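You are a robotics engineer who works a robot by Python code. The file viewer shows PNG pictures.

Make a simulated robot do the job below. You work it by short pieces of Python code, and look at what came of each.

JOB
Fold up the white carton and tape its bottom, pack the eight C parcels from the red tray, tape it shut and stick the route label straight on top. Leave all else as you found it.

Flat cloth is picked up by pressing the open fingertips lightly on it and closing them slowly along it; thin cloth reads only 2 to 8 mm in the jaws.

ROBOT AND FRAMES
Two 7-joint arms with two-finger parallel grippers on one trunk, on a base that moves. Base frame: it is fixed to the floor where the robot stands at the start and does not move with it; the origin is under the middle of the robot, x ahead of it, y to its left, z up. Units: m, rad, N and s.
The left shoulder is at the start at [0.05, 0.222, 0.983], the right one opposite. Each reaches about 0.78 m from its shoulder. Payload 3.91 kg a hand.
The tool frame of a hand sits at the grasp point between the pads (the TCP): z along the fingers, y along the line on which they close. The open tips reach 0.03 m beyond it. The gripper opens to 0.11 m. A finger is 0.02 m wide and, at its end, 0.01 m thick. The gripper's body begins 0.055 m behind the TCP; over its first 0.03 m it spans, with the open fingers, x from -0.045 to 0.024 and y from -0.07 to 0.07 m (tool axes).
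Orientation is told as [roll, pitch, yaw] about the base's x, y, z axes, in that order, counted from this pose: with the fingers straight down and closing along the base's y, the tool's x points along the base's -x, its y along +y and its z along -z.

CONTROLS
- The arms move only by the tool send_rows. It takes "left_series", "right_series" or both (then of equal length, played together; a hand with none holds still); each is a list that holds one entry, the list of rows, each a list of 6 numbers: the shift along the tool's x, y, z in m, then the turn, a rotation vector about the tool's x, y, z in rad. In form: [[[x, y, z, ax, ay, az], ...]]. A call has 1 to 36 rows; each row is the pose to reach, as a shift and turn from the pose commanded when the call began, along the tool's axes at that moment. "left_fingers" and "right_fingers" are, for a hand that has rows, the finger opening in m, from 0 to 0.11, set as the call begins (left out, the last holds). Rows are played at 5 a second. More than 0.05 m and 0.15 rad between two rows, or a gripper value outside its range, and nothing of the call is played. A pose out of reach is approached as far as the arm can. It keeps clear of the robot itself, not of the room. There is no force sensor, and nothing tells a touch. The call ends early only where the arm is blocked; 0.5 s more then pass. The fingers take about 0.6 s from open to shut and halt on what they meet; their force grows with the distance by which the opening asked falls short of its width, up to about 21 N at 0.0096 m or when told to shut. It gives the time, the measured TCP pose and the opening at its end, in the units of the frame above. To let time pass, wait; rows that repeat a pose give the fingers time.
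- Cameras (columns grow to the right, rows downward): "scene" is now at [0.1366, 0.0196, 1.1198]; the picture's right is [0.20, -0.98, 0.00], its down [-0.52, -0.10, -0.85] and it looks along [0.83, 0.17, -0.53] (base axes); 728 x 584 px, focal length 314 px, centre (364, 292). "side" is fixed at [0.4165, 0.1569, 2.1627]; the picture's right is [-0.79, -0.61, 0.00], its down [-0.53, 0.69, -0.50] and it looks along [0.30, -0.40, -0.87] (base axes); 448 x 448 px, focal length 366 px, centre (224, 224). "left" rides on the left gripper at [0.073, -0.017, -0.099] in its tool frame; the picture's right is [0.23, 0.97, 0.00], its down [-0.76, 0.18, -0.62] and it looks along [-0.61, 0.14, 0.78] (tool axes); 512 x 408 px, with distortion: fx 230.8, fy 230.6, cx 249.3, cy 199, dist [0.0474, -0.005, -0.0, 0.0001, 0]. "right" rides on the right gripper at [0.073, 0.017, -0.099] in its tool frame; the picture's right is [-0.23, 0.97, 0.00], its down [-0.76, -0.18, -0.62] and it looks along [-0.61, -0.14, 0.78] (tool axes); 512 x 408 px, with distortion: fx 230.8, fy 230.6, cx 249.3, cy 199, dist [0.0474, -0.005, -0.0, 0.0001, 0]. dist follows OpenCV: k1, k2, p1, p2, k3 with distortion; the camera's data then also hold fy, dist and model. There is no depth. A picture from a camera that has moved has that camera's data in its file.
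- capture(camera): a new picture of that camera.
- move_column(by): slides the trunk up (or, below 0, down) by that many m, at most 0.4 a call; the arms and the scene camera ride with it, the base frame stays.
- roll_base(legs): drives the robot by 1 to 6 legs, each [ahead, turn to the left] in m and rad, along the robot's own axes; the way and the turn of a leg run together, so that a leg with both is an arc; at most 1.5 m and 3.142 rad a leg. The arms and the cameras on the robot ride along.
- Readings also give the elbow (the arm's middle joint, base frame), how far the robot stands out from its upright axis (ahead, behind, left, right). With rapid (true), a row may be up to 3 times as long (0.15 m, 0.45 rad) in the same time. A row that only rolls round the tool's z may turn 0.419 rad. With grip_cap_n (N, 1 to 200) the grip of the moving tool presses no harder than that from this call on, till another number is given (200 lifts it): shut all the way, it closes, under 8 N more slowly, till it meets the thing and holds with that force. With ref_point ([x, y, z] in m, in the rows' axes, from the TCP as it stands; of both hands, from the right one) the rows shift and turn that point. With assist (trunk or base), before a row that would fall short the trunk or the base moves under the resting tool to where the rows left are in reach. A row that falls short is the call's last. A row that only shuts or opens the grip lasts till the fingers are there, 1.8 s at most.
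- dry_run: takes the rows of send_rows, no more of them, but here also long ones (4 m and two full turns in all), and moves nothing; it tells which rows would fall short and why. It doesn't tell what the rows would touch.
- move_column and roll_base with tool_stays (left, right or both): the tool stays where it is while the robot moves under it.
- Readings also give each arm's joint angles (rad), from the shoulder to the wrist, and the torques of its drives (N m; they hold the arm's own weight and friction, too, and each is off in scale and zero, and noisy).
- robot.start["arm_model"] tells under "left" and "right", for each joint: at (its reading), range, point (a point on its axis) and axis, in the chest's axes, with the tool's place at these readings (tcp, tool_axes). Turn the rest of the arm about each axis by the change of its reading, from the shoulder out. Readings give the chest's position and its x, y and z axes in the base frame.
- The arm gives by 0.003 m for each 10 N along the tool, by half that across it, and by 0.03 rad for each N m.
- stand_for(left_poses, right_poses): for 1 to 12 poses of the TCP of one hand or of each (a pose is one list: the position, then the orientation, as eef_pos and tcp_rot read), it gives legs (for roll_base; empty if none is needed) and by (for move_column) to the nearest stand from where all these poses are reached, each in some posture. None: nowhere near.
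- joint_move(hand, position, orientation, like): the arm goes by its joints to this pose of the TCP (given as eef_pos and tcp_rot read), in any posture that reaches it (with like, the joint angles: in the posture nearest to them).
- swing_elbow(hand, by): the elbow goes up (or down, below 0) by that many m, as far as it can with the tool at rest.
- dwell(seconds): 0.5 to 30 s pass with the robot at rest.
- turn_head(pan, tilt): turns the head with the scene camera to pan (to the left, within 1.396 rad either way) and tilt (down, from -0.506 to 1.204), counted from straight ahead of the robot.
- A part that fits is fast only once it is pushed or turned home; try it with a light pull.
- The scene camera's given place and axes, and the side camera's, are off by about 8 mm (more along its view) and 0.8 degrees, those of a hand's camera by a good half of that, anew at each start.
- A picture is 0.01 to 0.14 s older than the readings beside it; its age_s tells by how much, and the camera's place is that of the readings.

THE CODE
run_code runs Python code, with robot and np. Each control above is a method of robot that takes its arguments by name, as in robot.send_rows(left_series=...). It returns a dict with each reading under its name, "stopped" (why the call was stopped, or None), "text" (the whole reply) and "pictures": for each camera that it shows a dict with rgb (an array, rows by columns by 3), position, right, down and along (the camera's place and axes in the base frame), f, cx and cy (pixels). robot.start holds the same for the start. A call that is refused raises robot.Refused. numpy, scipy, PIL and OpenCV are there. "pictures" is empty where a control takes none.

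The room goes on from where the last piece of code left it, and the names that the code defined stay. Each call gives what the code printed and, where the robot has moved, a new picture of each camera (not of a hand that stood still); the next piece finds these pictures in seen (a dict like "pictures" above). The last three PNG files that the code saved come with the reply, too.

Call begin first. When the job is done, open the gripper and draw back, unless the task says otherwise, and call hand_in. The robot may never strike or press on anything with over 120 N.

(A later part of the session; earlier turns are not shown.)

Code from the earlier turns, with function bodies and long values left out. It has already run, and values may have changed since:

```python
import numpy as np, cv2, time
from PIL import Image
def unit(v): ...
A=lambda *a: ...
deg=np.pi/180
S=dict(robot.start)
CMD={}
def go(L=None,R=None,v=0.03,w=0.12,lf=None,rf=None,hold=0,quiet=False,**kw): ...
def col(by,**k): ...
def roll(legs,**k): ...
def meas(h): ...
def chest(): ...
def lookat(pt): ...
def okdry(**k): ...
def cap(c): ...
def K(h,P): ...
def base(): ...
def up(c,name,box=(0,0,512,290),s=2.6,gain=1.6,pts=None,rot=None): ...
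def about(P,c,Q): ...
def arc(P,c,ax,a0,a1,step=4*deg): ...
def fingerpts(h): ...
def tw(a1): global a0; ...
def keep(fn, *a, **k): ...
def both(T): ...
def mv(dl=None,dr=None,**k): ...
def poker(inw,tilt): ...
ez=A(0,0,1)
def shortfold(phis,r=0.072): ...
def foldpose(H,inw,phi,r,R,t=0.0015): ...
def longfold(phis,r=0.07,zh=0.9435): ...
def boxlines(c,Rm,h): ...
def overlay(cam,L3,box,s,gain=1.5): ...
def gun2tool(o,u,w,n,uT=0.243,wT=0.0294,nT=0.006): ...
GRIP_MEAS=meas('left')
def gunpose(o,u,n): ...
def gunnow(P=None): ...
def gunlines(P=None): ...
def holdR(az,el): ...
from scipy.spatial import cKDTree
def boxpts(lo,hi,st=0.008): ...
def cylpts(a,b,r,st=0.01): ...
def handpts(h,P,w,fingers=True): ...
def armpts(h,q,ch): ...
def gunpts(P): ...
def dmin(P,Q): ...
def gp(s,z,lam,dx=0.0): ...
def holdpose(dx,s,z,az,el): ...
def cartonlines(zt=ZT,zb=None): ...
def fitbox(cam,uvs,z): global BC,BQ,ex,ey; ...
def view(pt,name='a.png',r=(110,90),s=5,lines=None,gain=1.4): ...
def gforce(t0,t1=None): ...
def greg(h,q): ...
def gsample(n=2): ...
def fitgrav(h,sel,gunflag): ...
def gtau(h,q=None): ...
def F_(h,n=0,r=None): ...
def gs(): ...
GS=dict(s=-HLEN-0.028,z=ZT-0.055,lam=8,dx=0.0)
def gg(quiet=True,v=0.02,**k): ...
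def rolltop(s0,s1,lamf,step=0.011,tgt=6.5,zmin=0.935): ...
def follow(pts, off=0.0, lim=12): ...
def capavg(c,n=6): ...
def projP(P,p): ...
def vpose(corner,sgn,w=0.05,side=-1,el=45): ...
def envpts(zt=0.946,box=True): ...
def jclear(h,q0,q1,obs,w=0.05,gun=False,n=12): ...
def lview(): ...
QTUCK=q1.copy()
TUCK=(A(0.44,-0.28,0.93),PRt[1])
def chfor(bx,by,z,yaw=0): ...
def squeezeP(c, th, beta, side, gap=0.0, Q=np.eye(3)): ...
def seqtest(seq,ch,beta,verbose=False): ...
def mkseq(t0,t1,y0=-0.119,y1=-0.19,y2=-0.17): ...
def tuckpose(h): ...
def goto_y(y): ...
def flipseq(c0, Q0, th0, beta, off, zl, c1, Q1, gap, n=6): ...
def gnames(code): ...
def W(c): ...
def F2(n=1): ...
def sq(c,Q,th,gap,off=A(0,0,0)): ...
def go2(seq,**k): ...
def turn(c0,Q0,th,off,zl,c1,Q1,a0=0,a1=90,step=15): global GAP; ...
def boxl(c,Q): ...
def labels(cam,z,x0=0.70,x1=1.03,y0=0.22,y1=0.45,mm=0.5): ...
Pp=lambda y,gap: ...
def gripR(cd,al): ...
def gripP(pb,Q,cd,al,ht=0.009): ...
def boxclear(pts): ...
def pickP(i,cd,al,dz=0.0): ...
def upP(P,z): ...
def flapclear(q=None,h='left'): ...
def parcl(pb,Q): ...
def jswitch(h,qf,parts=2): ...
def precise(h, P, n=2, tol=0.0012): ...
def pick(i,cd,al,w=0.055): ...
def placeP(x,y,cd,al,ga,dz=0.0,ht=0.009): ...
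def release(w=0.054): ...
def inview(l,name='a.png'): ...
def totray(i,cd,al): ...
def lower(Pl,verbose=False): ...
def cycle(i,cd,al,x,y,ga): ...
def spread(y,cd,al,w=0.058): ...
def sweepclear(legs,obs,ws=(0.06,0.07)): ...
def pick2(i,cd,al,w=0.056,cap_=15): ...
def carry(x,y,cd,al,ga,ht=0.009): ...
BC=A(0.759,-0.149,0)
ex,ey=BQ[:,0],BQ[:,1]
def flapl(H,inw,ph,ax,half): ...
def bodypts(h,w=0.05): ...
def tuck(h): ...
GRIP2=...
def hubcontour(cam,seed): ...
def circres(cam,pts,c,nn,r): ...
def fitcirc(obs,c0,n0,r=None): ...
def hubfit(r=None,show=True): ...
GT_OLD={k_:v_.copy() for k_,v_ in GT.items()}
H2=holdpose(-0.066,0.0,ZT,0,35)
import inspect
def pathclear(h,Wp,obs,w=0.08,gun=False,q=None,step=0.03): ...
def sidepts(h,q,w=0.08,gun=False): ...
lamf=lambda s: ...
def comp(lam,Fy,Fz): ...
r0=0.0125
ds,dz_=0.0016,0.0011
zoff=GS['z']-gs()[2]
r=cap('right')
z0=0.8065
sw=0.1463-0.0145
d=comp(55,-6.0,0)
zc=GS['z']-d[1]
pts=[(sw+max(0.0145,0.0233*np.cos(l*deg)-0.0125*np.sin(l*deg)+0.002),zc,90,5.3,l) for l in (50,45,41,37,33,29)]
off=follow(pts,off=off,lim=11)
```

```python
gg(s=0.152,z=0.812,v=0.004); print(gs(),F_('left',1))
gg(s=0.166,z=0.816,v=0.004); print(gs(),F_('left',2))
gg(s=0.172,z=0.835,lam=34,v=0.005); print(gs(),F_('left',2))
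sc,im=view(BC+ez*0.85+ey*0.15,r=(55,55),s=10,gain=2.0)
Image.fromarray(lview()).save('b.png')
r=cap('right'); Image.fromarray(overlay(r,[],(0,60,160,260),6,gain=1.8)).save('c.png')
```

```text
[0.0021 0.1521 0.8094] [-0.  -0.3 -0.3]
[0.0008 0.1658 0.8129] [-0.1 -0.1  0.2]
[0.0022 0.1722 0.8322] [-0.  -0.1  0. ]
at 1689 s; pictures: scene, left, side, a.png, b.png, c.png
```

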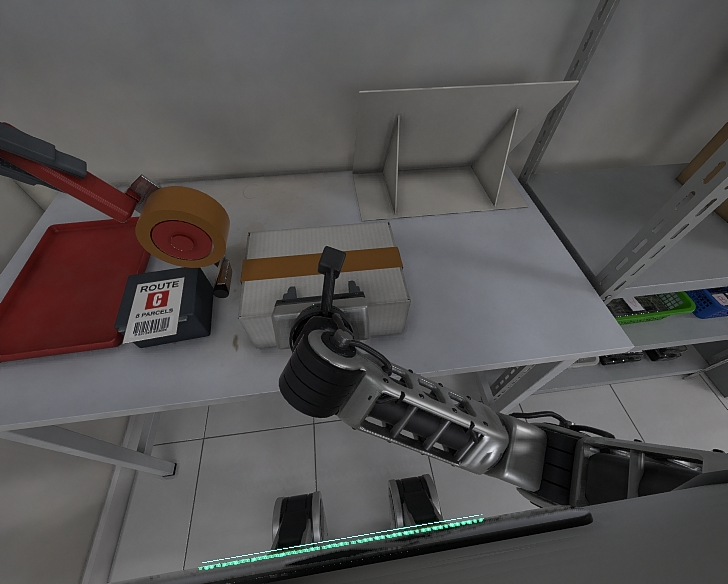

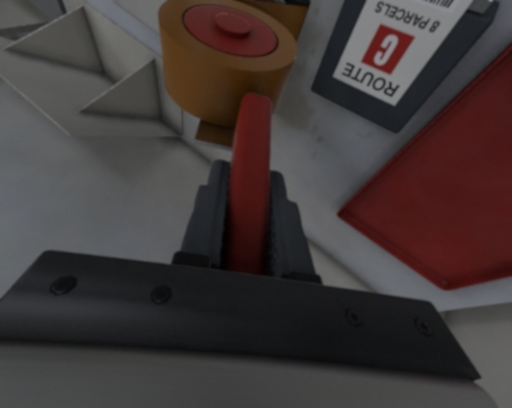

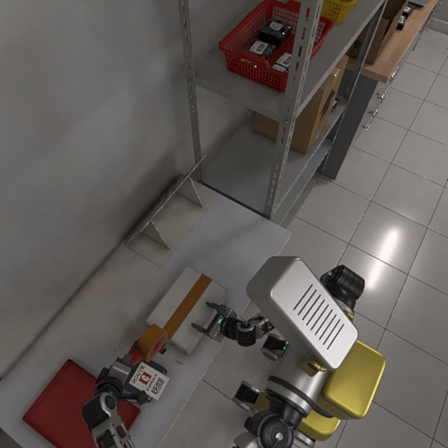

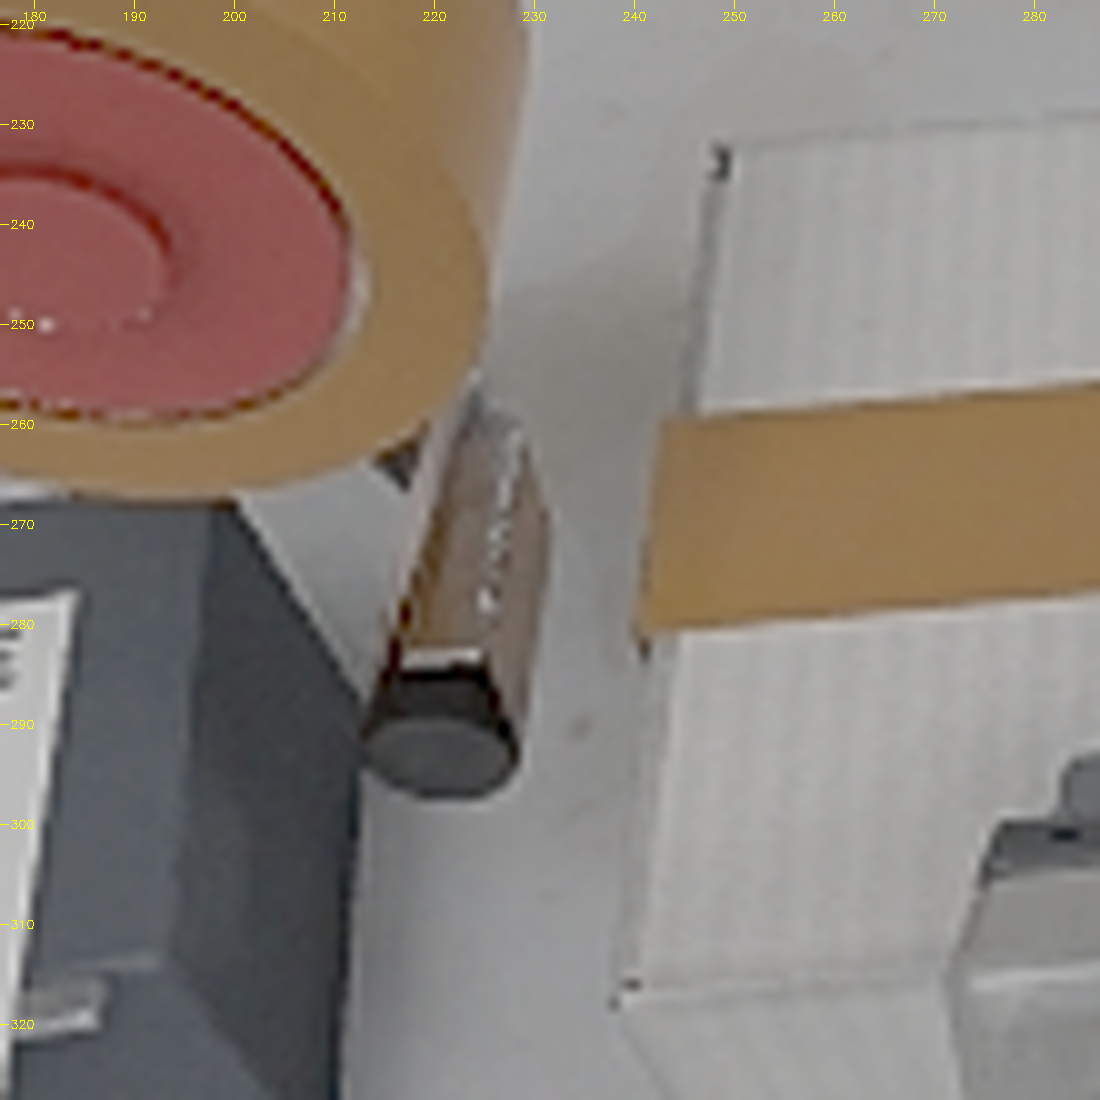

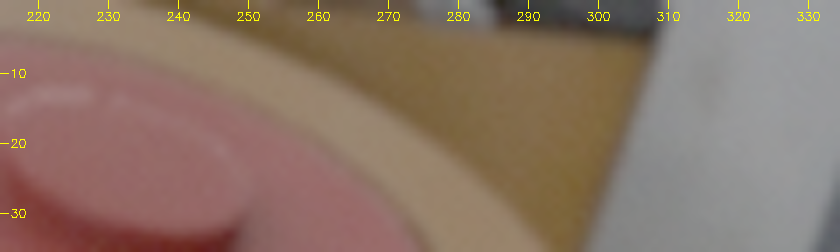

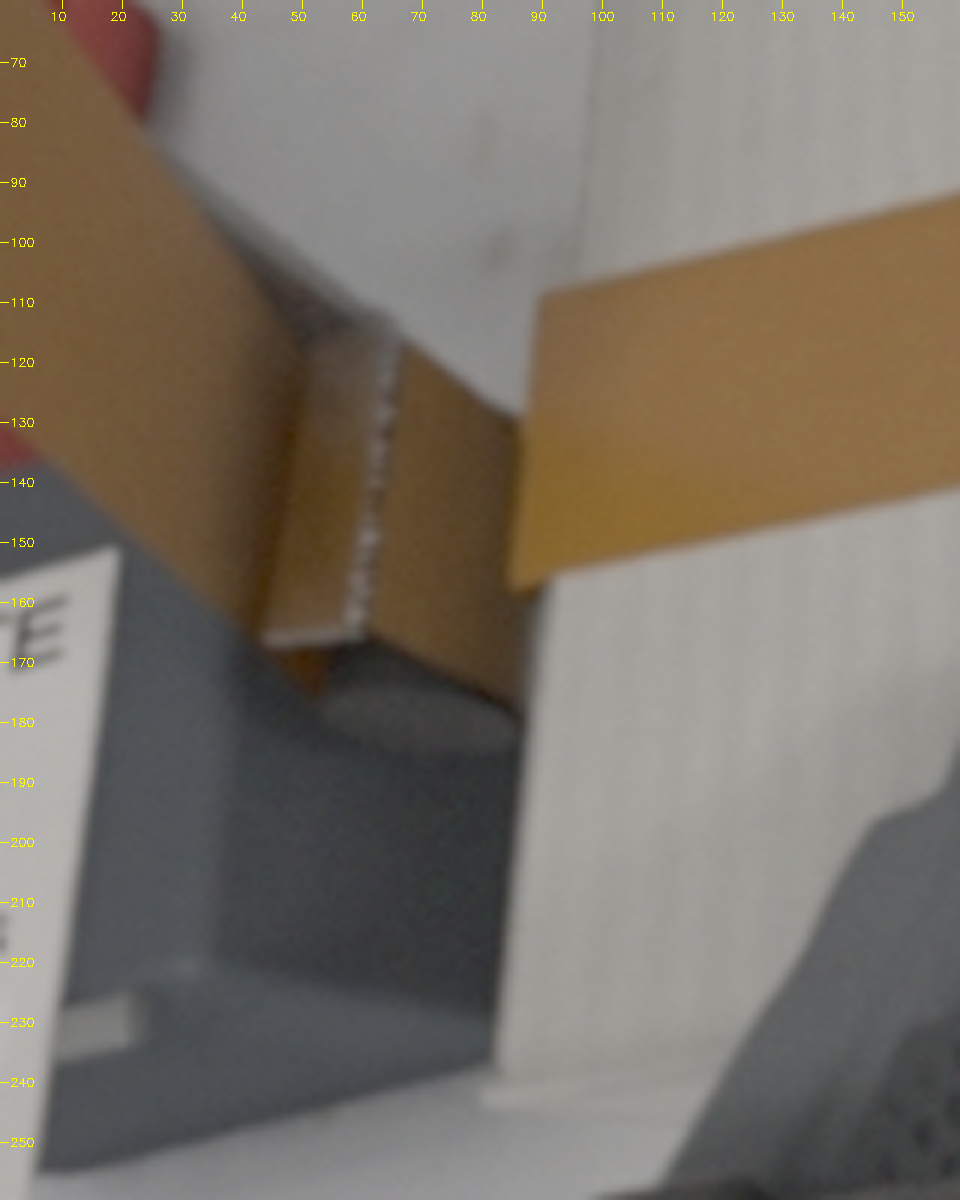

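```python
gg(s=0.185,z=0.90,lam=45,v=0.012)
gg(s=0.20,z=0.92,lam=62,dx=-0.06,v=0.015)
go(R=upP(H2,0.893),v=0.005,quiet=True); go(R=upP(H2,0.95),v=0.015,quiet=True)
RW=[(A(0.70,-0.33,0.96),H2[1]),(A(0.72,-0.42,0.93),H2[1])]
qr=pathclear('right',RW,envpts(0.86))
if okdry(R=RW): go(R=RW,v=0.025)
l=cap('left'); Image.fromarray(overlay(l,cartonlines(0.855),(160,0,460,200),4,gain=1.8)).save('b.png')
r=cap('right'); Image.fromarray(overlay(r,cartonlines(0.855),(0,40,300,280),4,gain=1.8)).save('c.png')
sc,im=view(BC+ez*0.86,r=(130,100),s=5)
```

```text
True [ 0.7  -0.33  0.96] [ 0.21  0.47 -0.52  2.47 -0.05 -1.61 -2.46] clear 0.064
True [ 0.72 -0.42  0.93] [-0.01  0.73 -0.21  2.37  0.21 -1.26 -2.47] clear 0.071
R p=[ 0.717  -0.4177  0.9279] z=[ 0.82 -0.   -0.57] y=[-0. -1. -0.] w=0.0798 err=[-3.   2.3 -2.1] 0.005 q=[-0.03  0.73 -0.2   2.38  0.2  -1.24 -2.48] el=[ 0.35 -0.58  0.92]
at 1698 s; pictures: scene, right, left, side, b.png, c.png, a.png
```

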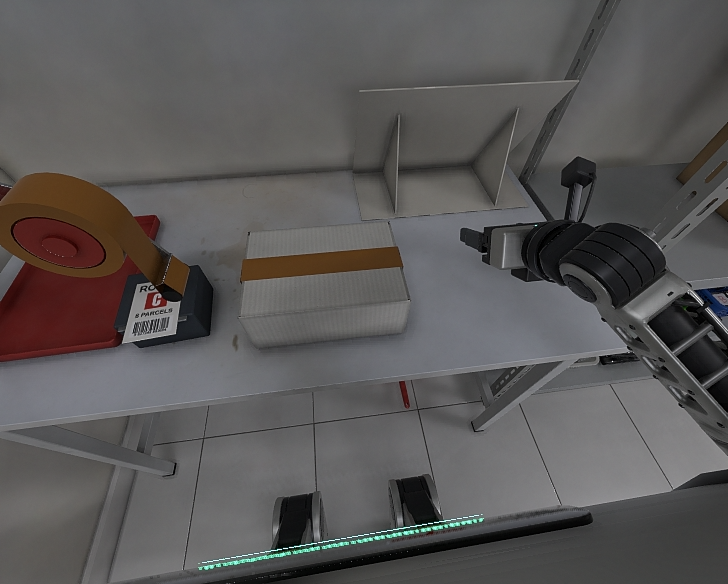

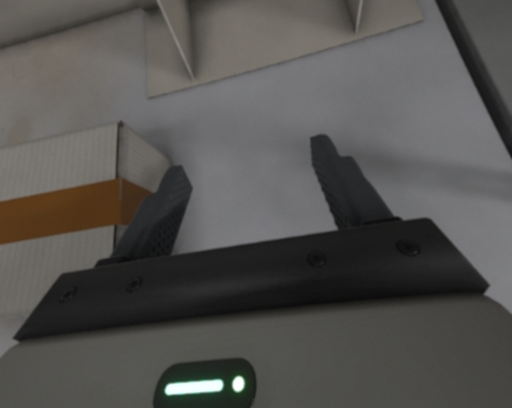

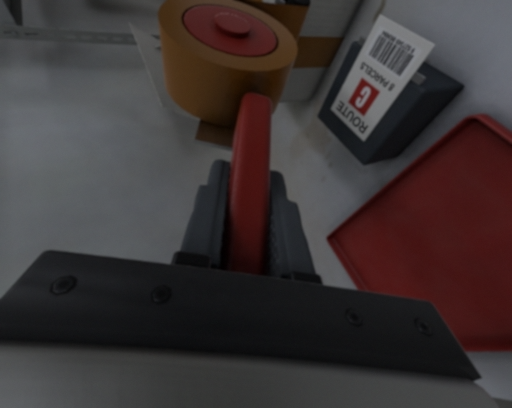

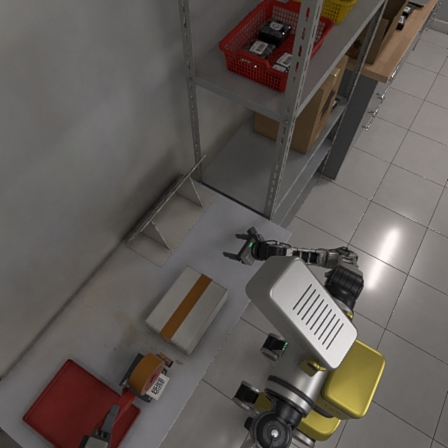

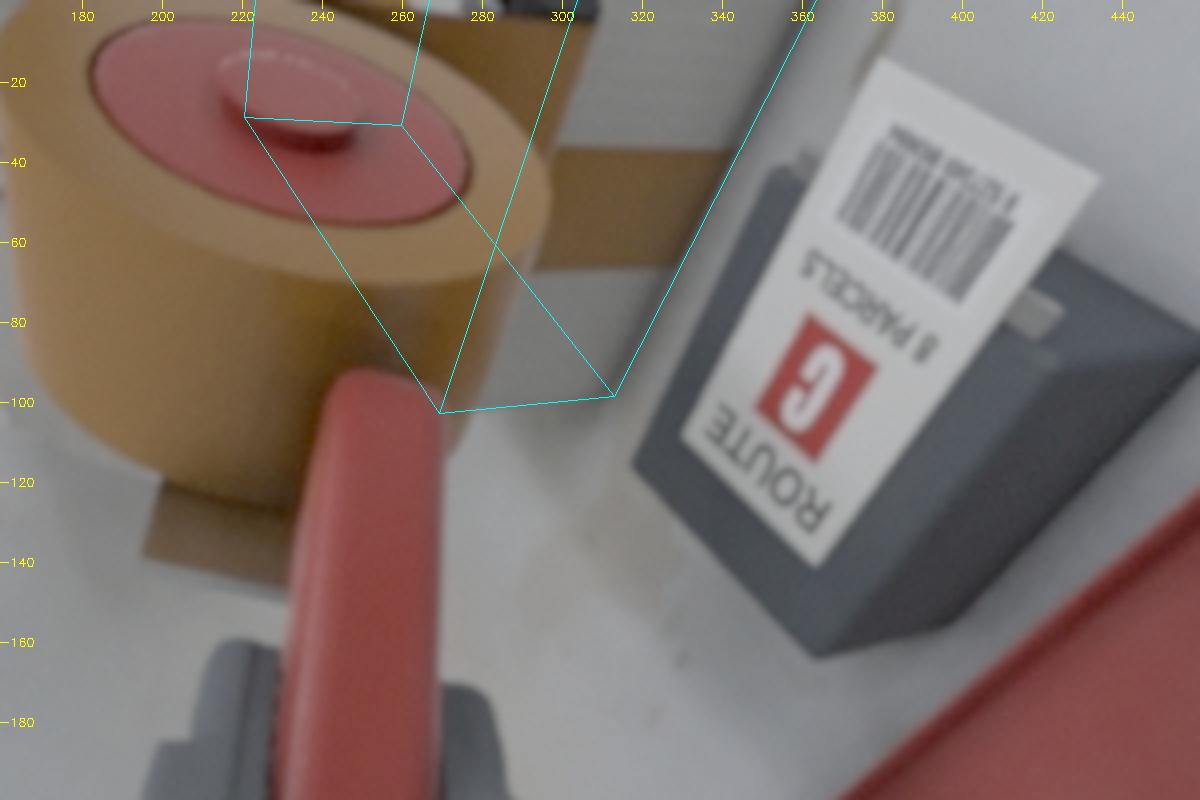

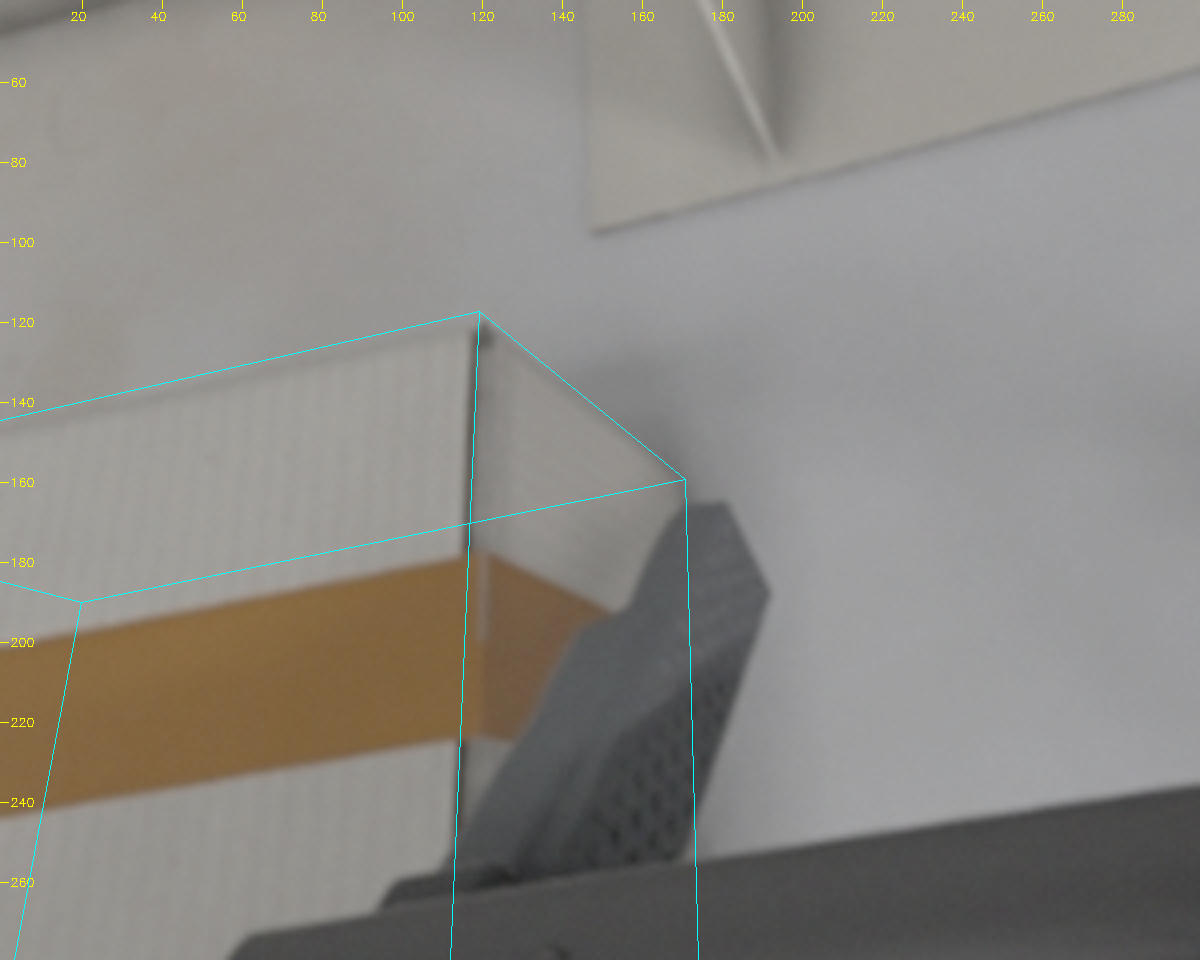

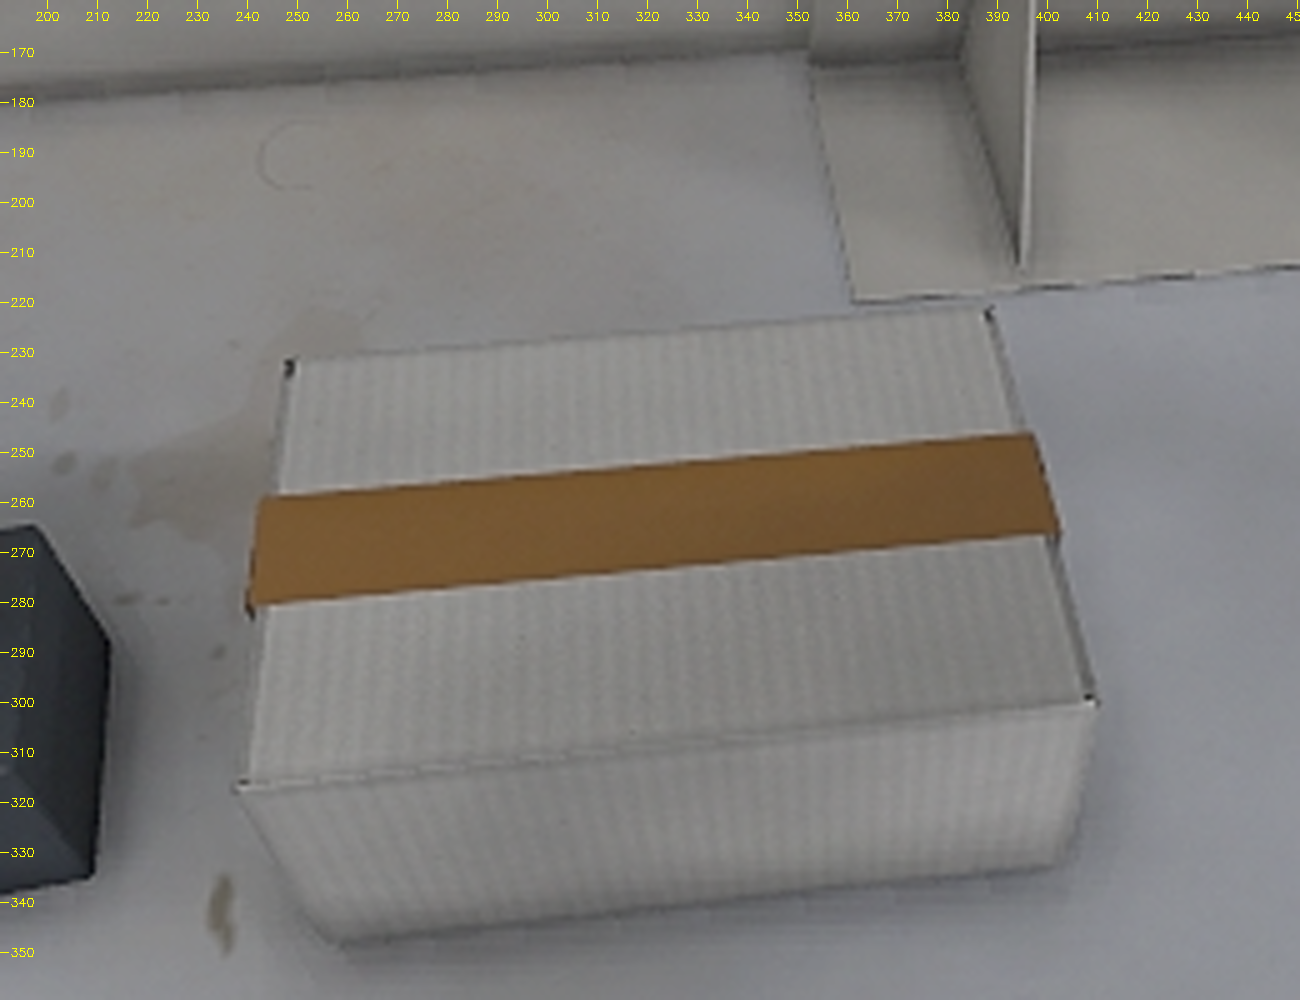

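```python
go(R=CMD['right'],rf=0.0,hold=2,quiet=True)
r=cap('right'); Image.fromarray(overlay(r,[],(60,100,240,280),6,gain=1.8)).save('c.png')
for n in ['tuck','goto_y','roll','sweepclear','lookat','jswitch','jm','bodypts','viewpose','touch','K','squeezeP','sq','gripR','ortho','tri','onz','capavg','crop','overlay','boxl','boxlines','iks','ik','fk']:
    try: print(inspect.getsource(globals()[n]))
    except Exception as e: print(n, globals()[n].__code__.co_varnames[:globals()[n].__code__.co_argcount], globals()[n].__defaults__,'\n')
print(GRIP_MEAS, GT_OLD)
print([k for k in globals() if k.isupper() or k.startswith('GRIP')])
```

```text
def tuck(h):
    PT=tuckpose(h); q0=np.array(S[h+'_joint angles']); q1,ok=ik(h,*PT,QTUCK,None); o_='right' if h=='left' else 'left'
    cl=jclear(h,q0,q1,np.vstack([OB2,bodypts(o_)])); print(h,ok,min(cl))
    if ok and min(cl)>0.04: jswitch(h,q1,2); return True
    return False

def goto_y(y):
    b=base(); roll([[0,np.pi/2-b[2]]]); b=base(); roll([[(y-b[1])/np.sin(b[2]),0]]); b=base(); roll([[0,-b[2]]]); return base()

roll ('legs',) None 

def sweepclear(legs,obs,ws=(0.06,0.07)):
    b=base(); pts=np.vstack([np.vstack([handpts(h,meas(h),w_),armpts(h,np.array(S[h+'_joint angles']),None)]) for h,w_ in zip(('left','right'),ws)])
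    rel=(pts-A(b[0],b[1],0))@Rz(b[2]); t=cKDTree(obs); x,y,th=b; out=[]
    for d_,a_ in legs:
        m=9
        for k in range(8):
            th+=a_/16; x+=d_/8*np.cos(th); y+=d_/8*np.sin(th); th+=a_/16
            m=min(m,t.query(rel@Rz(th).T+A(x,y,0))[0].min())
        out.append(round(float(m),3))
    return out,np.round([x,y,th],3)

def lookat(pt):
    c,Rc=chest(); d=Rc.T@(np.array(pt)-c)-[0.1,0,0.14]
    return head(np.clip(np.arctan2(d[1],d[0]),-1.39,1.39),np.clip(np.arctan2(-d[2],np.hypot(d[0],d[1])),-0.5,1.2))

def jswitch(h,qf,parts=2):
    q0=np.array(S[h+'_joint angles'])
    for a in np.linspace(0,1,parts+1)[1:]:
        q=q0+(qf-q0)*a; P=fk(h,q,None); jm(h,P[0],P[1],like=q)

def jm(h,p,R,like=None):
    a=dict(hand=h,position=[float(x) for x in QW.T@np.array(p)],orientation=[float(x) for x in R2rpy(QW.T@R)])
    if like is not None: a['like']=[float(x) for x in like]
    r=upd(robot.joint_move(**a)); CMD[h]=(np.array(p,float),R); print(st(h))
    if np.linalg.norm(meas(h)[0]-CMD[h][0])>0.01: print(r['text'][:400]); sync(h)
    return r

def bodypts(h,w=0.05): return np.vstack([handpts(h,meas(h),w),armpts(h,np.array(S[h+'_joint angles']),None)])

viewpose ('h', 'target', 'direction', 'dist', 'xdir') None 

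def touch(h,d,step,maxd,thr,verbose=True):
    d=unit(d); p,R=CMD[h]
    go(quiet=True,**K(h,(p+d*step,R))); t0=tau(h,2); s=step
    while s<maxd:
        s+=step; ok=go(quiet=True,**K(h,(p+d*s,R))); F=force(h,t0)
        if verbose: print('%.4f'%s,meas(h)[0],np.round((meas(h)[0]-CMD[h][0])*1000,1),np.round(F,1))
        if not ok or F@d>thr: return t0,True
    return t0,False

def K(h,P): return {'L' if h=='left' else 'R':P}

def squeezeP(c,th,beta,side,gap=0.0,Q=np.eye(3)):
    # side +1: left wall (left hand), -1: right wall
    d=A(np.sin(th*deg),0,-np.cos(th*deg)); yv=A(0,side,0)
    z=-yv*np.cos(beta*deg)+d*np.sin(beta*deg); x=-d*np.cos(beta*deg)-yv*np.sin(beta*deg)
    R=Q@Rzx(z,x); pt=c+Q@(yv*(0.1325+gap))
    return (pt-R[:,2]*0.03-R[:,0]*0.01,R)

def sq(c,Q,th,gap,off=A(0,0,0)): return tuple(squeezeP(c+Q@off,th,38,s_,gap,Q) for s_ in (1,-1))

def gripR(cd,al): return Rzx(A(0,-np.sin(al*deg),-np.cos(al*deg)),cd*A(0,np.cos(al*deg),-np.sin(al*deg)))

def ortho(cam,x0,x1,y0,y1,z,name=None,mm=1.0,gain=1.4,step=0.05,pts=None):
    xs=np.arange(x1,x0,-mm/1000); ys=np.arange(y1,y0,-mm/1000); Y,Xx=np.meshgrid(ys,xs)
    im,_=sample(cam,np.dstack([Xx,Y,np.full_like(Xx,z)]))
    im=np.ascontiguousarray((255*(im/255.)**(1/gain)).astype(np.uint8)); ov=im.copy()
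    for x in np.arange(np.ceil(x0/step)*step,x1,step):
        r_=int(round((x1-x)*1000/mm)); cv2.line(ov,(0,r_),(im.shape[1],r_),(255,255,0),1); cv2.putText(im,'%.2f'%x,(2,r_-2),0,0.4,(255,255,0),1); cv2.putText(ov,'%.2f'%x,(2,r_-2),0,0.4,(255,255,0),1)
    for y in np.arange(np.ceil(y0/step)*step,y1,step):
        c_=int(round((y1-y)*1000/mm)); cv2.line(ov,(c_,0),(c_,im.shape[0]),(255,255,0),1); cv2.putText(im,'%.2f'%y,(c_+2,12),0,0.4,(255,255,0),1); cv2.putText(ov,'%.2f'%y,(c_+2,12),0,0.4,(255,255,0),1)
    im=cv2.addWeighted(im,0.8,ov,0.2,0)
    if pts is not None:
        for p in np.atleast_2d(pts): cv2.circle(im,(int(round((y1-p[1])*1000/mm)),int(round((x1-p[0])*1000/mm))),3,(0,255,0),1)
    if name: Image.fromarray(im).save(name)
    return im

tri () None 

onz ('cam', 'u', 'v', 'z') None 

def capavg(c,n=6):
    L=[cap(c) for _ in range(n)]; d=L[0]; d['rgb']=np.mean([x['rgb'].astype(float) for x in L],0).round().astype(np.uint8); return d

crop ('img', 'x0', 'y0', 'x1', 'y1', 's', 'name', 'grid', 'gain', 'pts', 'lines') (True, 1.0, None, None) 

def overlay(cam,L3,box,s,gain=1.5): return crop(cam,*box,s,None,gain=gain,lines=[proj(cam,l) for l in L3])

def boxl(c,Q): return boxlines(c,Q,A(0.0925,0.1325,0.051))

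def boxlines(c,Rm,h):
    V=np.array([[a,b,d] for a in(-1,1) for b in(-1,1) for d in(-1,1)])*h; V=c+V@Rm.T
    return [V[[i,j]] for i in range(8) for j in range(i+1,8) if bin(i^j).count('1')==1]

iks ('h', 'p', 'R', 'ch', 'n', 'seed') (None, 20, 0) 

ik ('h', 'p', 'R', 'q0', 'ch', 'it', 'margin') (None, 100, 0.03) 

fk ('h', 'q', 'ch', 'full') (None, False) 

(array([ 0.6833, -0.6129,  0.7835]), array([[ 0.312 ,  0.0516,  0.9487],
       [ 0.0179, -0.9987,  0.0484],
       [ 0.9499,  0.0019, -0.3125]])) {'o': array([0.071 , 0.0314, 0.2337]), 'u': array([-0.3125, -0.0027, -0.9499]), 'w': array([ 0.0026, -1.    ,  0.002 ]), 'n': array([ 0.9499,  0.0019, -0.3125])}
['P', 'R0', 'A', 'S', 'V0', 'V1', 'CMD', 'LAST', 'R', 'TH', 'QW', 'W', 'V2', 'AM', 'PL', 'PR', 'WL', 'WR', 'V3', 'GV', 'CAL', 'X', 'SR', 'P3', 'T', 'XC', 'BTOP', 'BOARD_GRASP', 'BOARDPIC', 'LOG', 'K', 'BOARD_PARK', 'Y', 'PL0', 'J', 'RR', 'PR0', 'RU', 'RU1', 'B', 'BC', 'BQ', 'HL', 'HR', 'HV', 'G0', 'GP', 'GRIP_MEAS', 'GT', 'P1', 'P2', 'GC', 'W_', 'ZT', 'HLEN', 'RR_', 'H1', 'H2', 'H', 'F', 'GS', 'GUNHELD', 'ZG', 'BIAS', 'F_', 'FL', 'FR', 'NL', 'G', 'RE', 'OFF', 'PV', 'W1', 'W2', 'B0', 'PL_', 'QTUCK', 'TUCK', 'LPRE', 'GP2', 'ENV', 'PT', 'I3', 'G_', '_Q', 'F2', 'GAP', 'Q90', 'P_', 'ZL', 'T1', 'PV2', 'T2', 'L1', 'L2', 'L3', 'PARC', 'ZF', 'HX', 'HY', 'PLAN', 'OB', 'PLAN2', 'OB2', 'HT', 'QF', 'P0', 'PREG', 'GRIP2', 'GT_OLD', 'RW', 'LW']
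at 1700 s; pictures: scene, right, side, c.png
```

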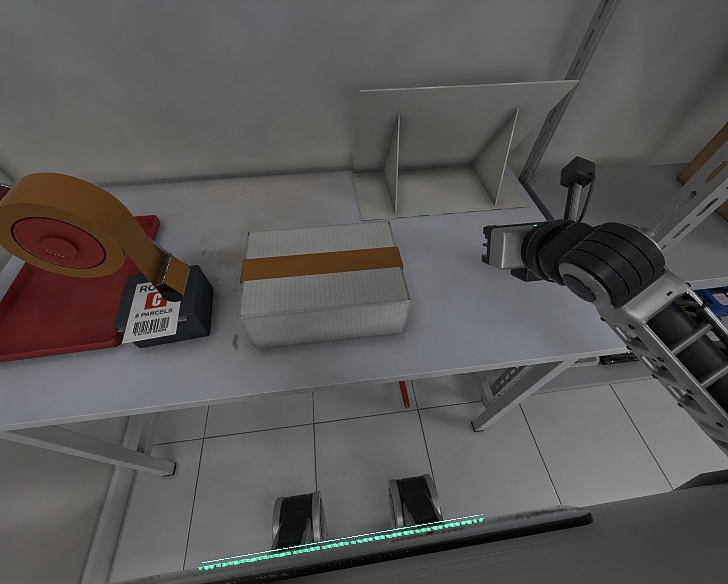

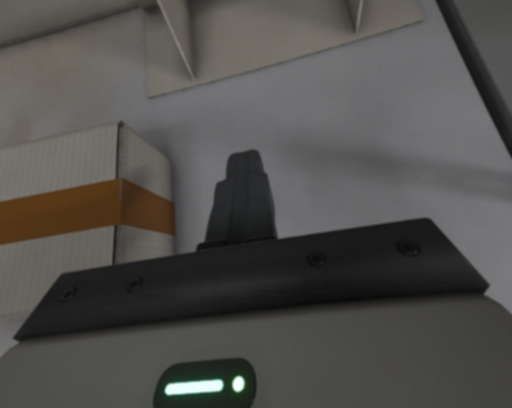

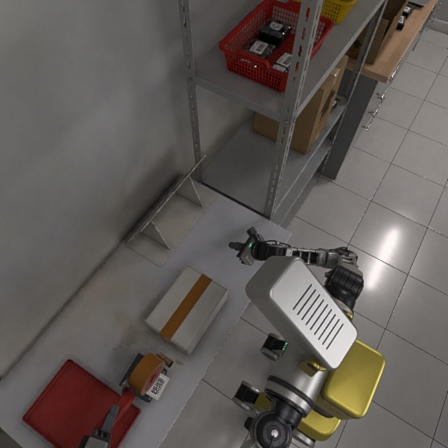

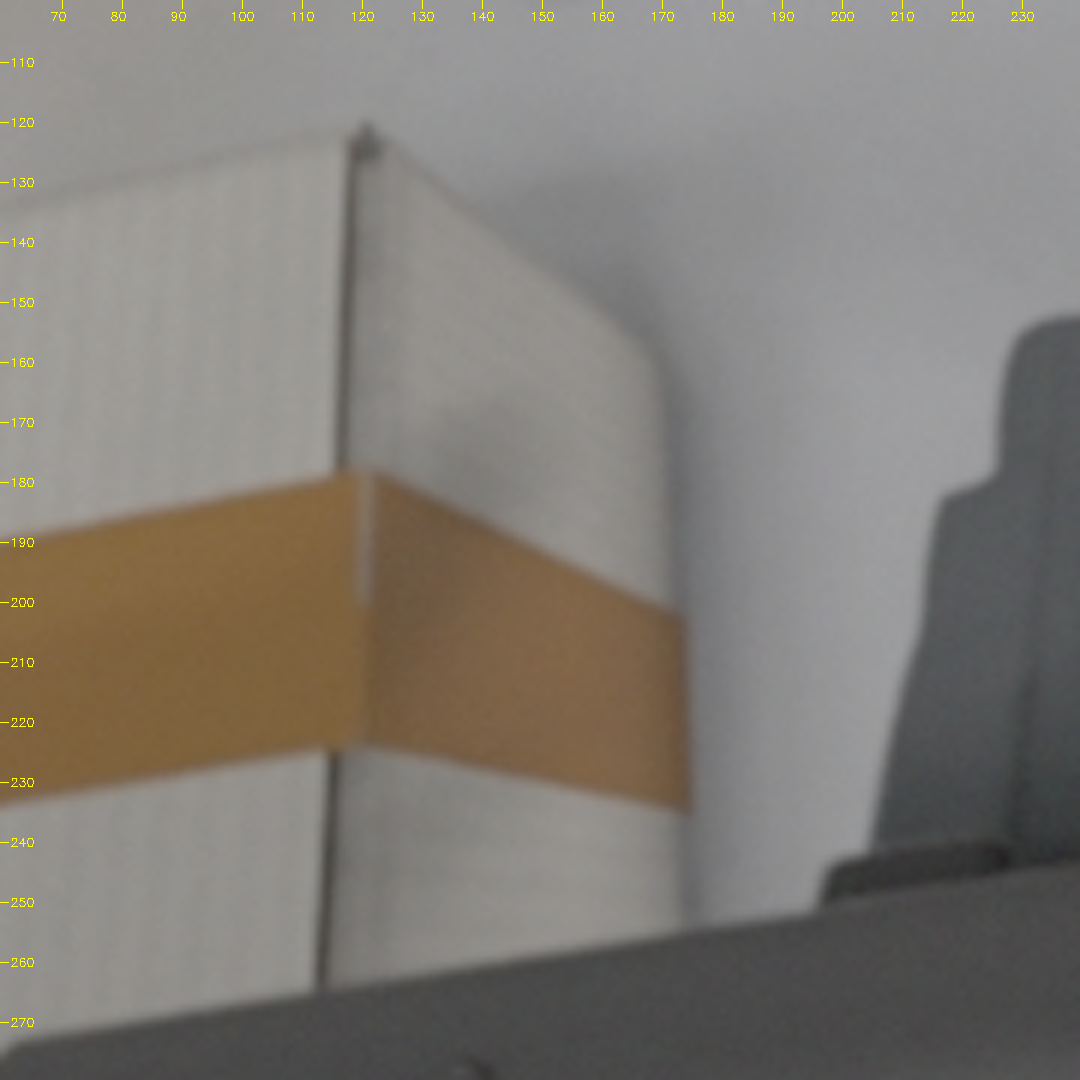

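```python
print(GRIP2, TUCK if 'TUCK' in globals() else None, QTUCK)
o0=GRIP_MEAS[0]+GRIP_MEAS[1]@GT_OLD['o']; u0=GRIP_MEAS[1]@GT_OLD['u']; n0=GRIP_MEAS[1]@GT_OLD['n']
GHOME=gunpose(o0,u0,n0); print(o0,u0,n0,GHOME)
col(1.235-chest()[0][2])
b=base(); PU=gunpose(A(b[0]+0.48,b[1]+0.146,0.98),ez,A(-1,0,0))
q=pathclear('left',[PU],envpts(0.86),w=0.022,gun=True)
if okdry(L=PU):
    go(L=PU,v=0.02,w=0.08)
    b=base(); print(sweepclear([[-b[0],0]],envpts(0.86),(0.022,0.0)))
    roll([[-b[0],0]]); print(base())
print(F2(), S['left_joint angles'],S['right_joint angles'])
```

```text
(array([ 0.6862, -0.6145,  0.7829]), array([[ 0.3158,  0.0485,  0.9476],
       [ 0.0168, -0.9988,  0.0455],
       [ 0.9487,  0.0016, -0.3163]])) (array([ 0.44, -0.28,  0.93]), array([[ 0.6,  0. ,  0.8],
       [ 0. , -1. ,  0. ],
       [ 0.8,  0. , -0.6]])) [-0.1446  0.6777 -0.1994  2.1449  0.1529 -0.9608 -2.5401]
[ 0.9288 -0.6317  0.778 ] [-0.9988 -0.0488 -0.    ] [-0.  0.  1.] (array([ 0.6796, -0.6131,  0.7826]), array([[ 0.3219,  0.0516,  0.9454],
       [ 0.0184, -0.9987,  0.0482],
       [ 0.9466,  0.0018, -0.3224]]))
chest [0.2983, -0.1366, 1.2347] [-0.478, 0.005]
True [ 0.763 -0.048  1.228] [ 2.07  0.56 -1.65  1.69  1.72 -1.57  1.12] clear 0.085
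L p=[ 0.7621 -0.0493  1.2303] z=[ 0.32 -0.01 -0.95] y=[-0.    1.   -0.01] w=0.0217 err=[-0.9 -0.9  2.3] 0.012 q=[ 2.12  0.56 -1.71  1.69  1.76 -1.52  1.11] el=[0.56 0.2  1.37]
([0.18], array([ 0.   , -0.162, -0.004]))
base [0.0125, -0.1633, 0.087] [0.501, 0.293, 0.428, 0.489]
[-0.0018 -0.1638 -0.0003]
(array([-0.1, -0. , -0.1]), array([-0.1, -0.1,  0.2])) [2.121, 0.565, -1.707, 1.688, 1.756, -1.524, 1.114] [-0.026, 0.726, -0.201, 2.374, 0.204, -1.241, -2.478]
at 1708 s; pictures: scene, right, left, side
```

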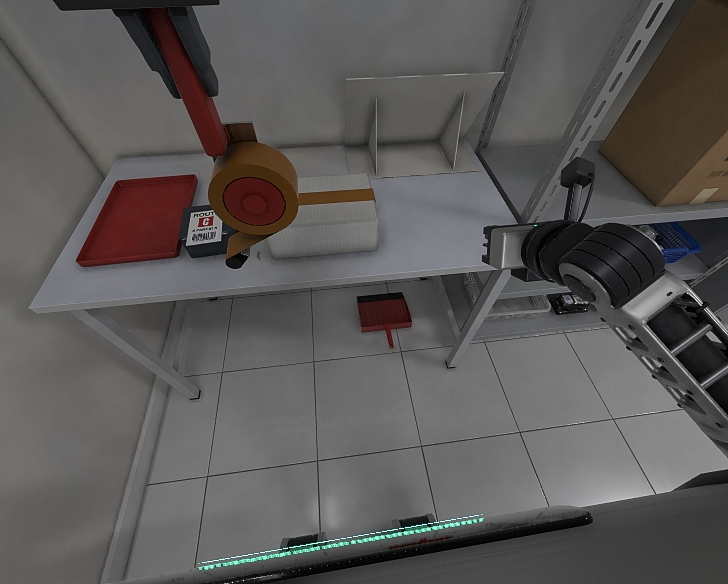

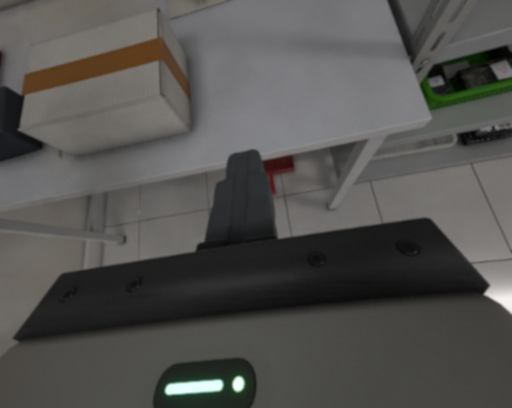

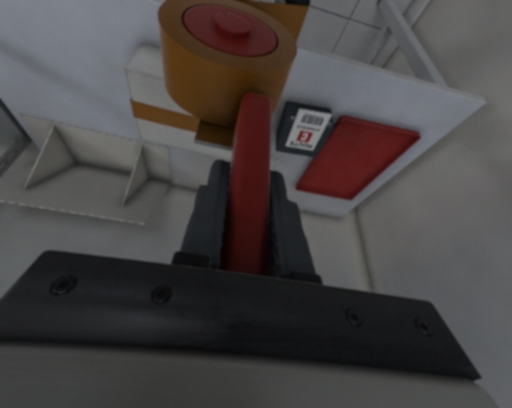

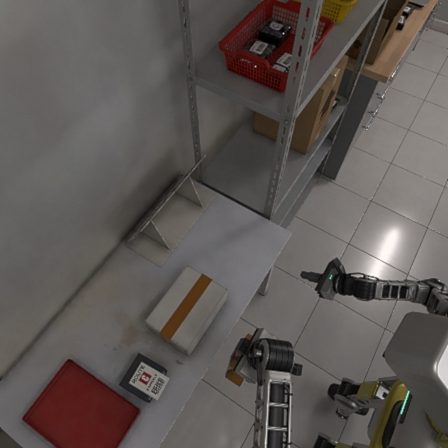

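```python
b=base(); go(L=gunpose(A(b[0]+0.48,b[1]+0.146,0.90),ez,A(-1,0,0)),v=0.02)
PT=tuckpose('right'); print(PT)
if okdry(R=PT): go(R=PT,v=0.02)
b=base(); print(sweepclear([[0,np.pi/2],[-0.616-b[1],0],[0,-np.pi/2]],envpts(0.86),(0.022,0.0)))
print(goto_y(-0.616))
o=A(0.46,-0.47,0.90)
LW=[gunpose(o,ez,A(-1,0,0)),gunpose(o,ez,A(-1,1,0)/2**.5),gunpose(o,ez,A(0,1,0)),gunpose(o,ez,A(1,1,0)/2**.5),gunpose(o,ez,A(1,0,0)),gunpose(A(0.58,-0.54,0.92),unit(A(-1,0,1)),unit(A(1,0,1))),(GHOME[0]+A(-0.122,0.003,0.21),GHOME[1])]
q=pathclear('left',LW,np.vstack([envpts(0.86),bodypts('right',0.0)]),w=0.022,gun=True)
print(okdry(L=LW))
```

```text
L p=[ 0.4719 -0.0497  1.1473] z=[ 0.32 -0.01 -0.95] y=[-0.    1.   -0.01] w=0.0217 err=[-1.3 -1.2 -0.7] 0.005 q=[ 1.99  0.59 -1.79  1.82  1.61 -1.39  1.22] el=[0.29 0.21 1.34]
(array([ 0.4376, -0.4439,  0.9295]), array([[ 0.6   , -0.0003,  0.8   ],
       [-0.0002, -1.    , -0.0002],
       [ 0.8   ,  0.    , -0.6   ]]))
R p=[ 0.4405 -0.4439  0.9303] z=[ 0.8 -0.  -0.6] y=[-0. -1.  0.] w=0.0000 err=[ 2.8 -0.   0.8] 0.001 q=[-0.15  0.73 -0.22  2.16  0.15 -0.96 -2.48] el=[ 0.03 -0.58  1.01]
([0.128, 0.235, 0.12], array([-0.002, -0.616, -0.   ]))
base [0.0071, -0.1613, 1.679] [0.499, 0.293, 0.435, 0.489]
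base [0.0528, -0.6219, 1.668] [0.5, 0.293, 0.435, 0.488]
base [0.051, -0.6233, 0.078] [0.499, 0.293, 0.436, 0.489]
[-0.0035 -0.6254 -0.0093]
True [ 0.455 -0.501  1.148] [ 2.02  0.67 -1.79  1.93  1.61 -1.4   1.26] clear 0.169
True [ 0.435 -0.489  1.148] [ 1.95  0.86 -1.71  1.99  1.75 -1.3   0.36] clear 0.169
True [ 0.429 -0.465  1.148] [ 1.85  0.91 -1.62  1.84  1.98 -1.42 -0.62] clear 0.173
True [ 0.441 -0.445  1.148] [ 1.78  0.79 -1.57  1.58  2.05 -1.7  -1.5 ] clear 0.173
True [ 0.465 -0.439  1.148] [ 1.76  0.6  -1.57  1.35  1.94 -1.94 -2.31] clear 0.169
True [ 0.408 -0.509  1.099] [ 1.78  0.73 -1.66  2.24  1.26 -1.5  -1.6 ] clear 0.135
True [ 0.558 -0.61   0.993] [ 1.43  0.21 -2.02  1.64  0.11 -1.43 -1.13] clear 0.047
True
at 1723 s; pictures: scene, right, left, side
```

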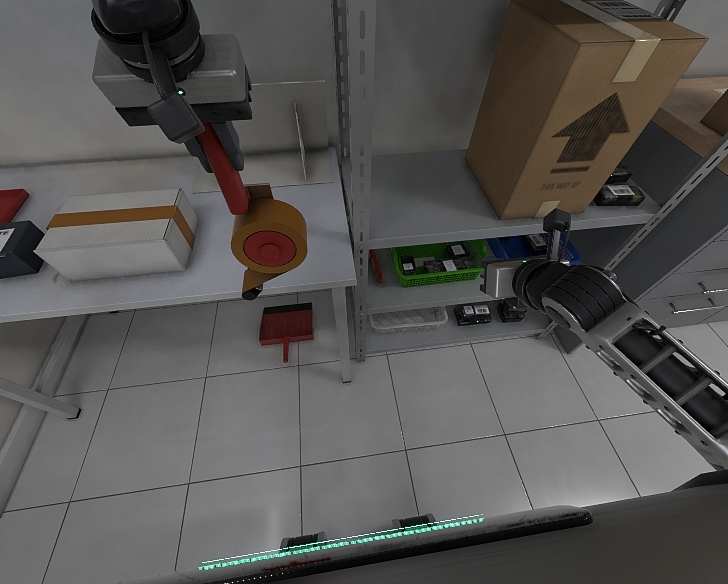

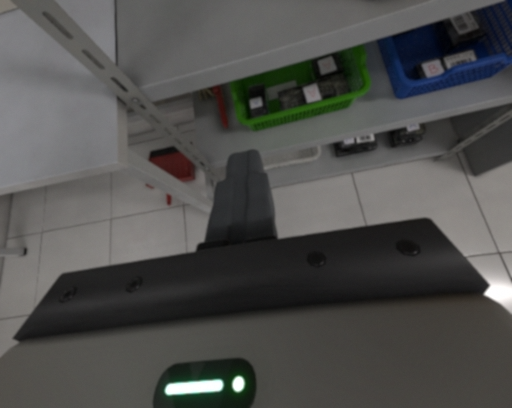

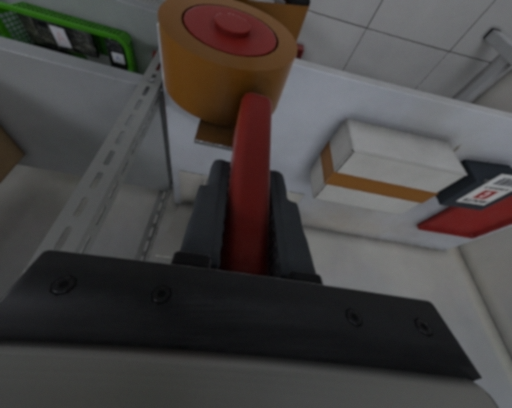

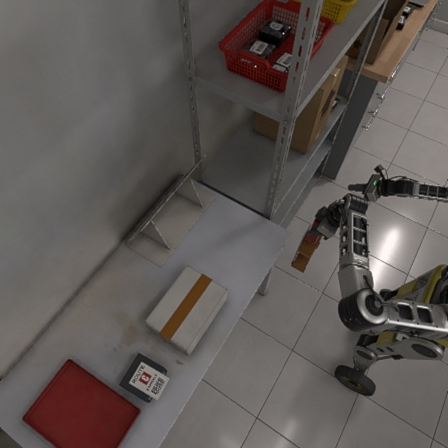

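```python
go(L=LW,v=0.02,w=0.1)
print(F2())
b=base(); print(sweepclear([[0.097-b[0],0]],envpts(0.86),(0.022,0.0)))
t=cKDTree(envpts(0.86)); print([round(t.query(gunpts(meas('left'))+A(d,-0.01*d,0))[0].min(),3) for d in np.linspace(0,0.1,6)])
lookat(A(0.8,-0.6,0.85))
sc,im=view(gunnow()[0]+A(-0.1,0,-0.03),r=(130,130),s=4,lines=gunlines()+gunlines(GHOME))
```

```text
L p=[ 0.557  -0.6112  0.9936] z=[ 0.94  0.05 -0.34] y=[ 0.05 -1.    0.  ] w=0.0217 err=[-0.6 -1.1  1. ] 0.014 q=[ 1.43  0.21 -2.    1.64  0.12 -1.42 -1.14] el=[ 0.35 -0.36  1.19]
(array([-0.5,  0.1,  0.3]), array([-0.8, -0.2,  0.6]))
([0.037], array([ 0.097, -0.626, -0.009]))
[np.float64(0.044), np.float64(0.047), np.float64(0.048), np.float64(0.047), np.float64(0.05), np.float64(0.045)]
at 1737 s; pictures: scene, left, side, a.png
```

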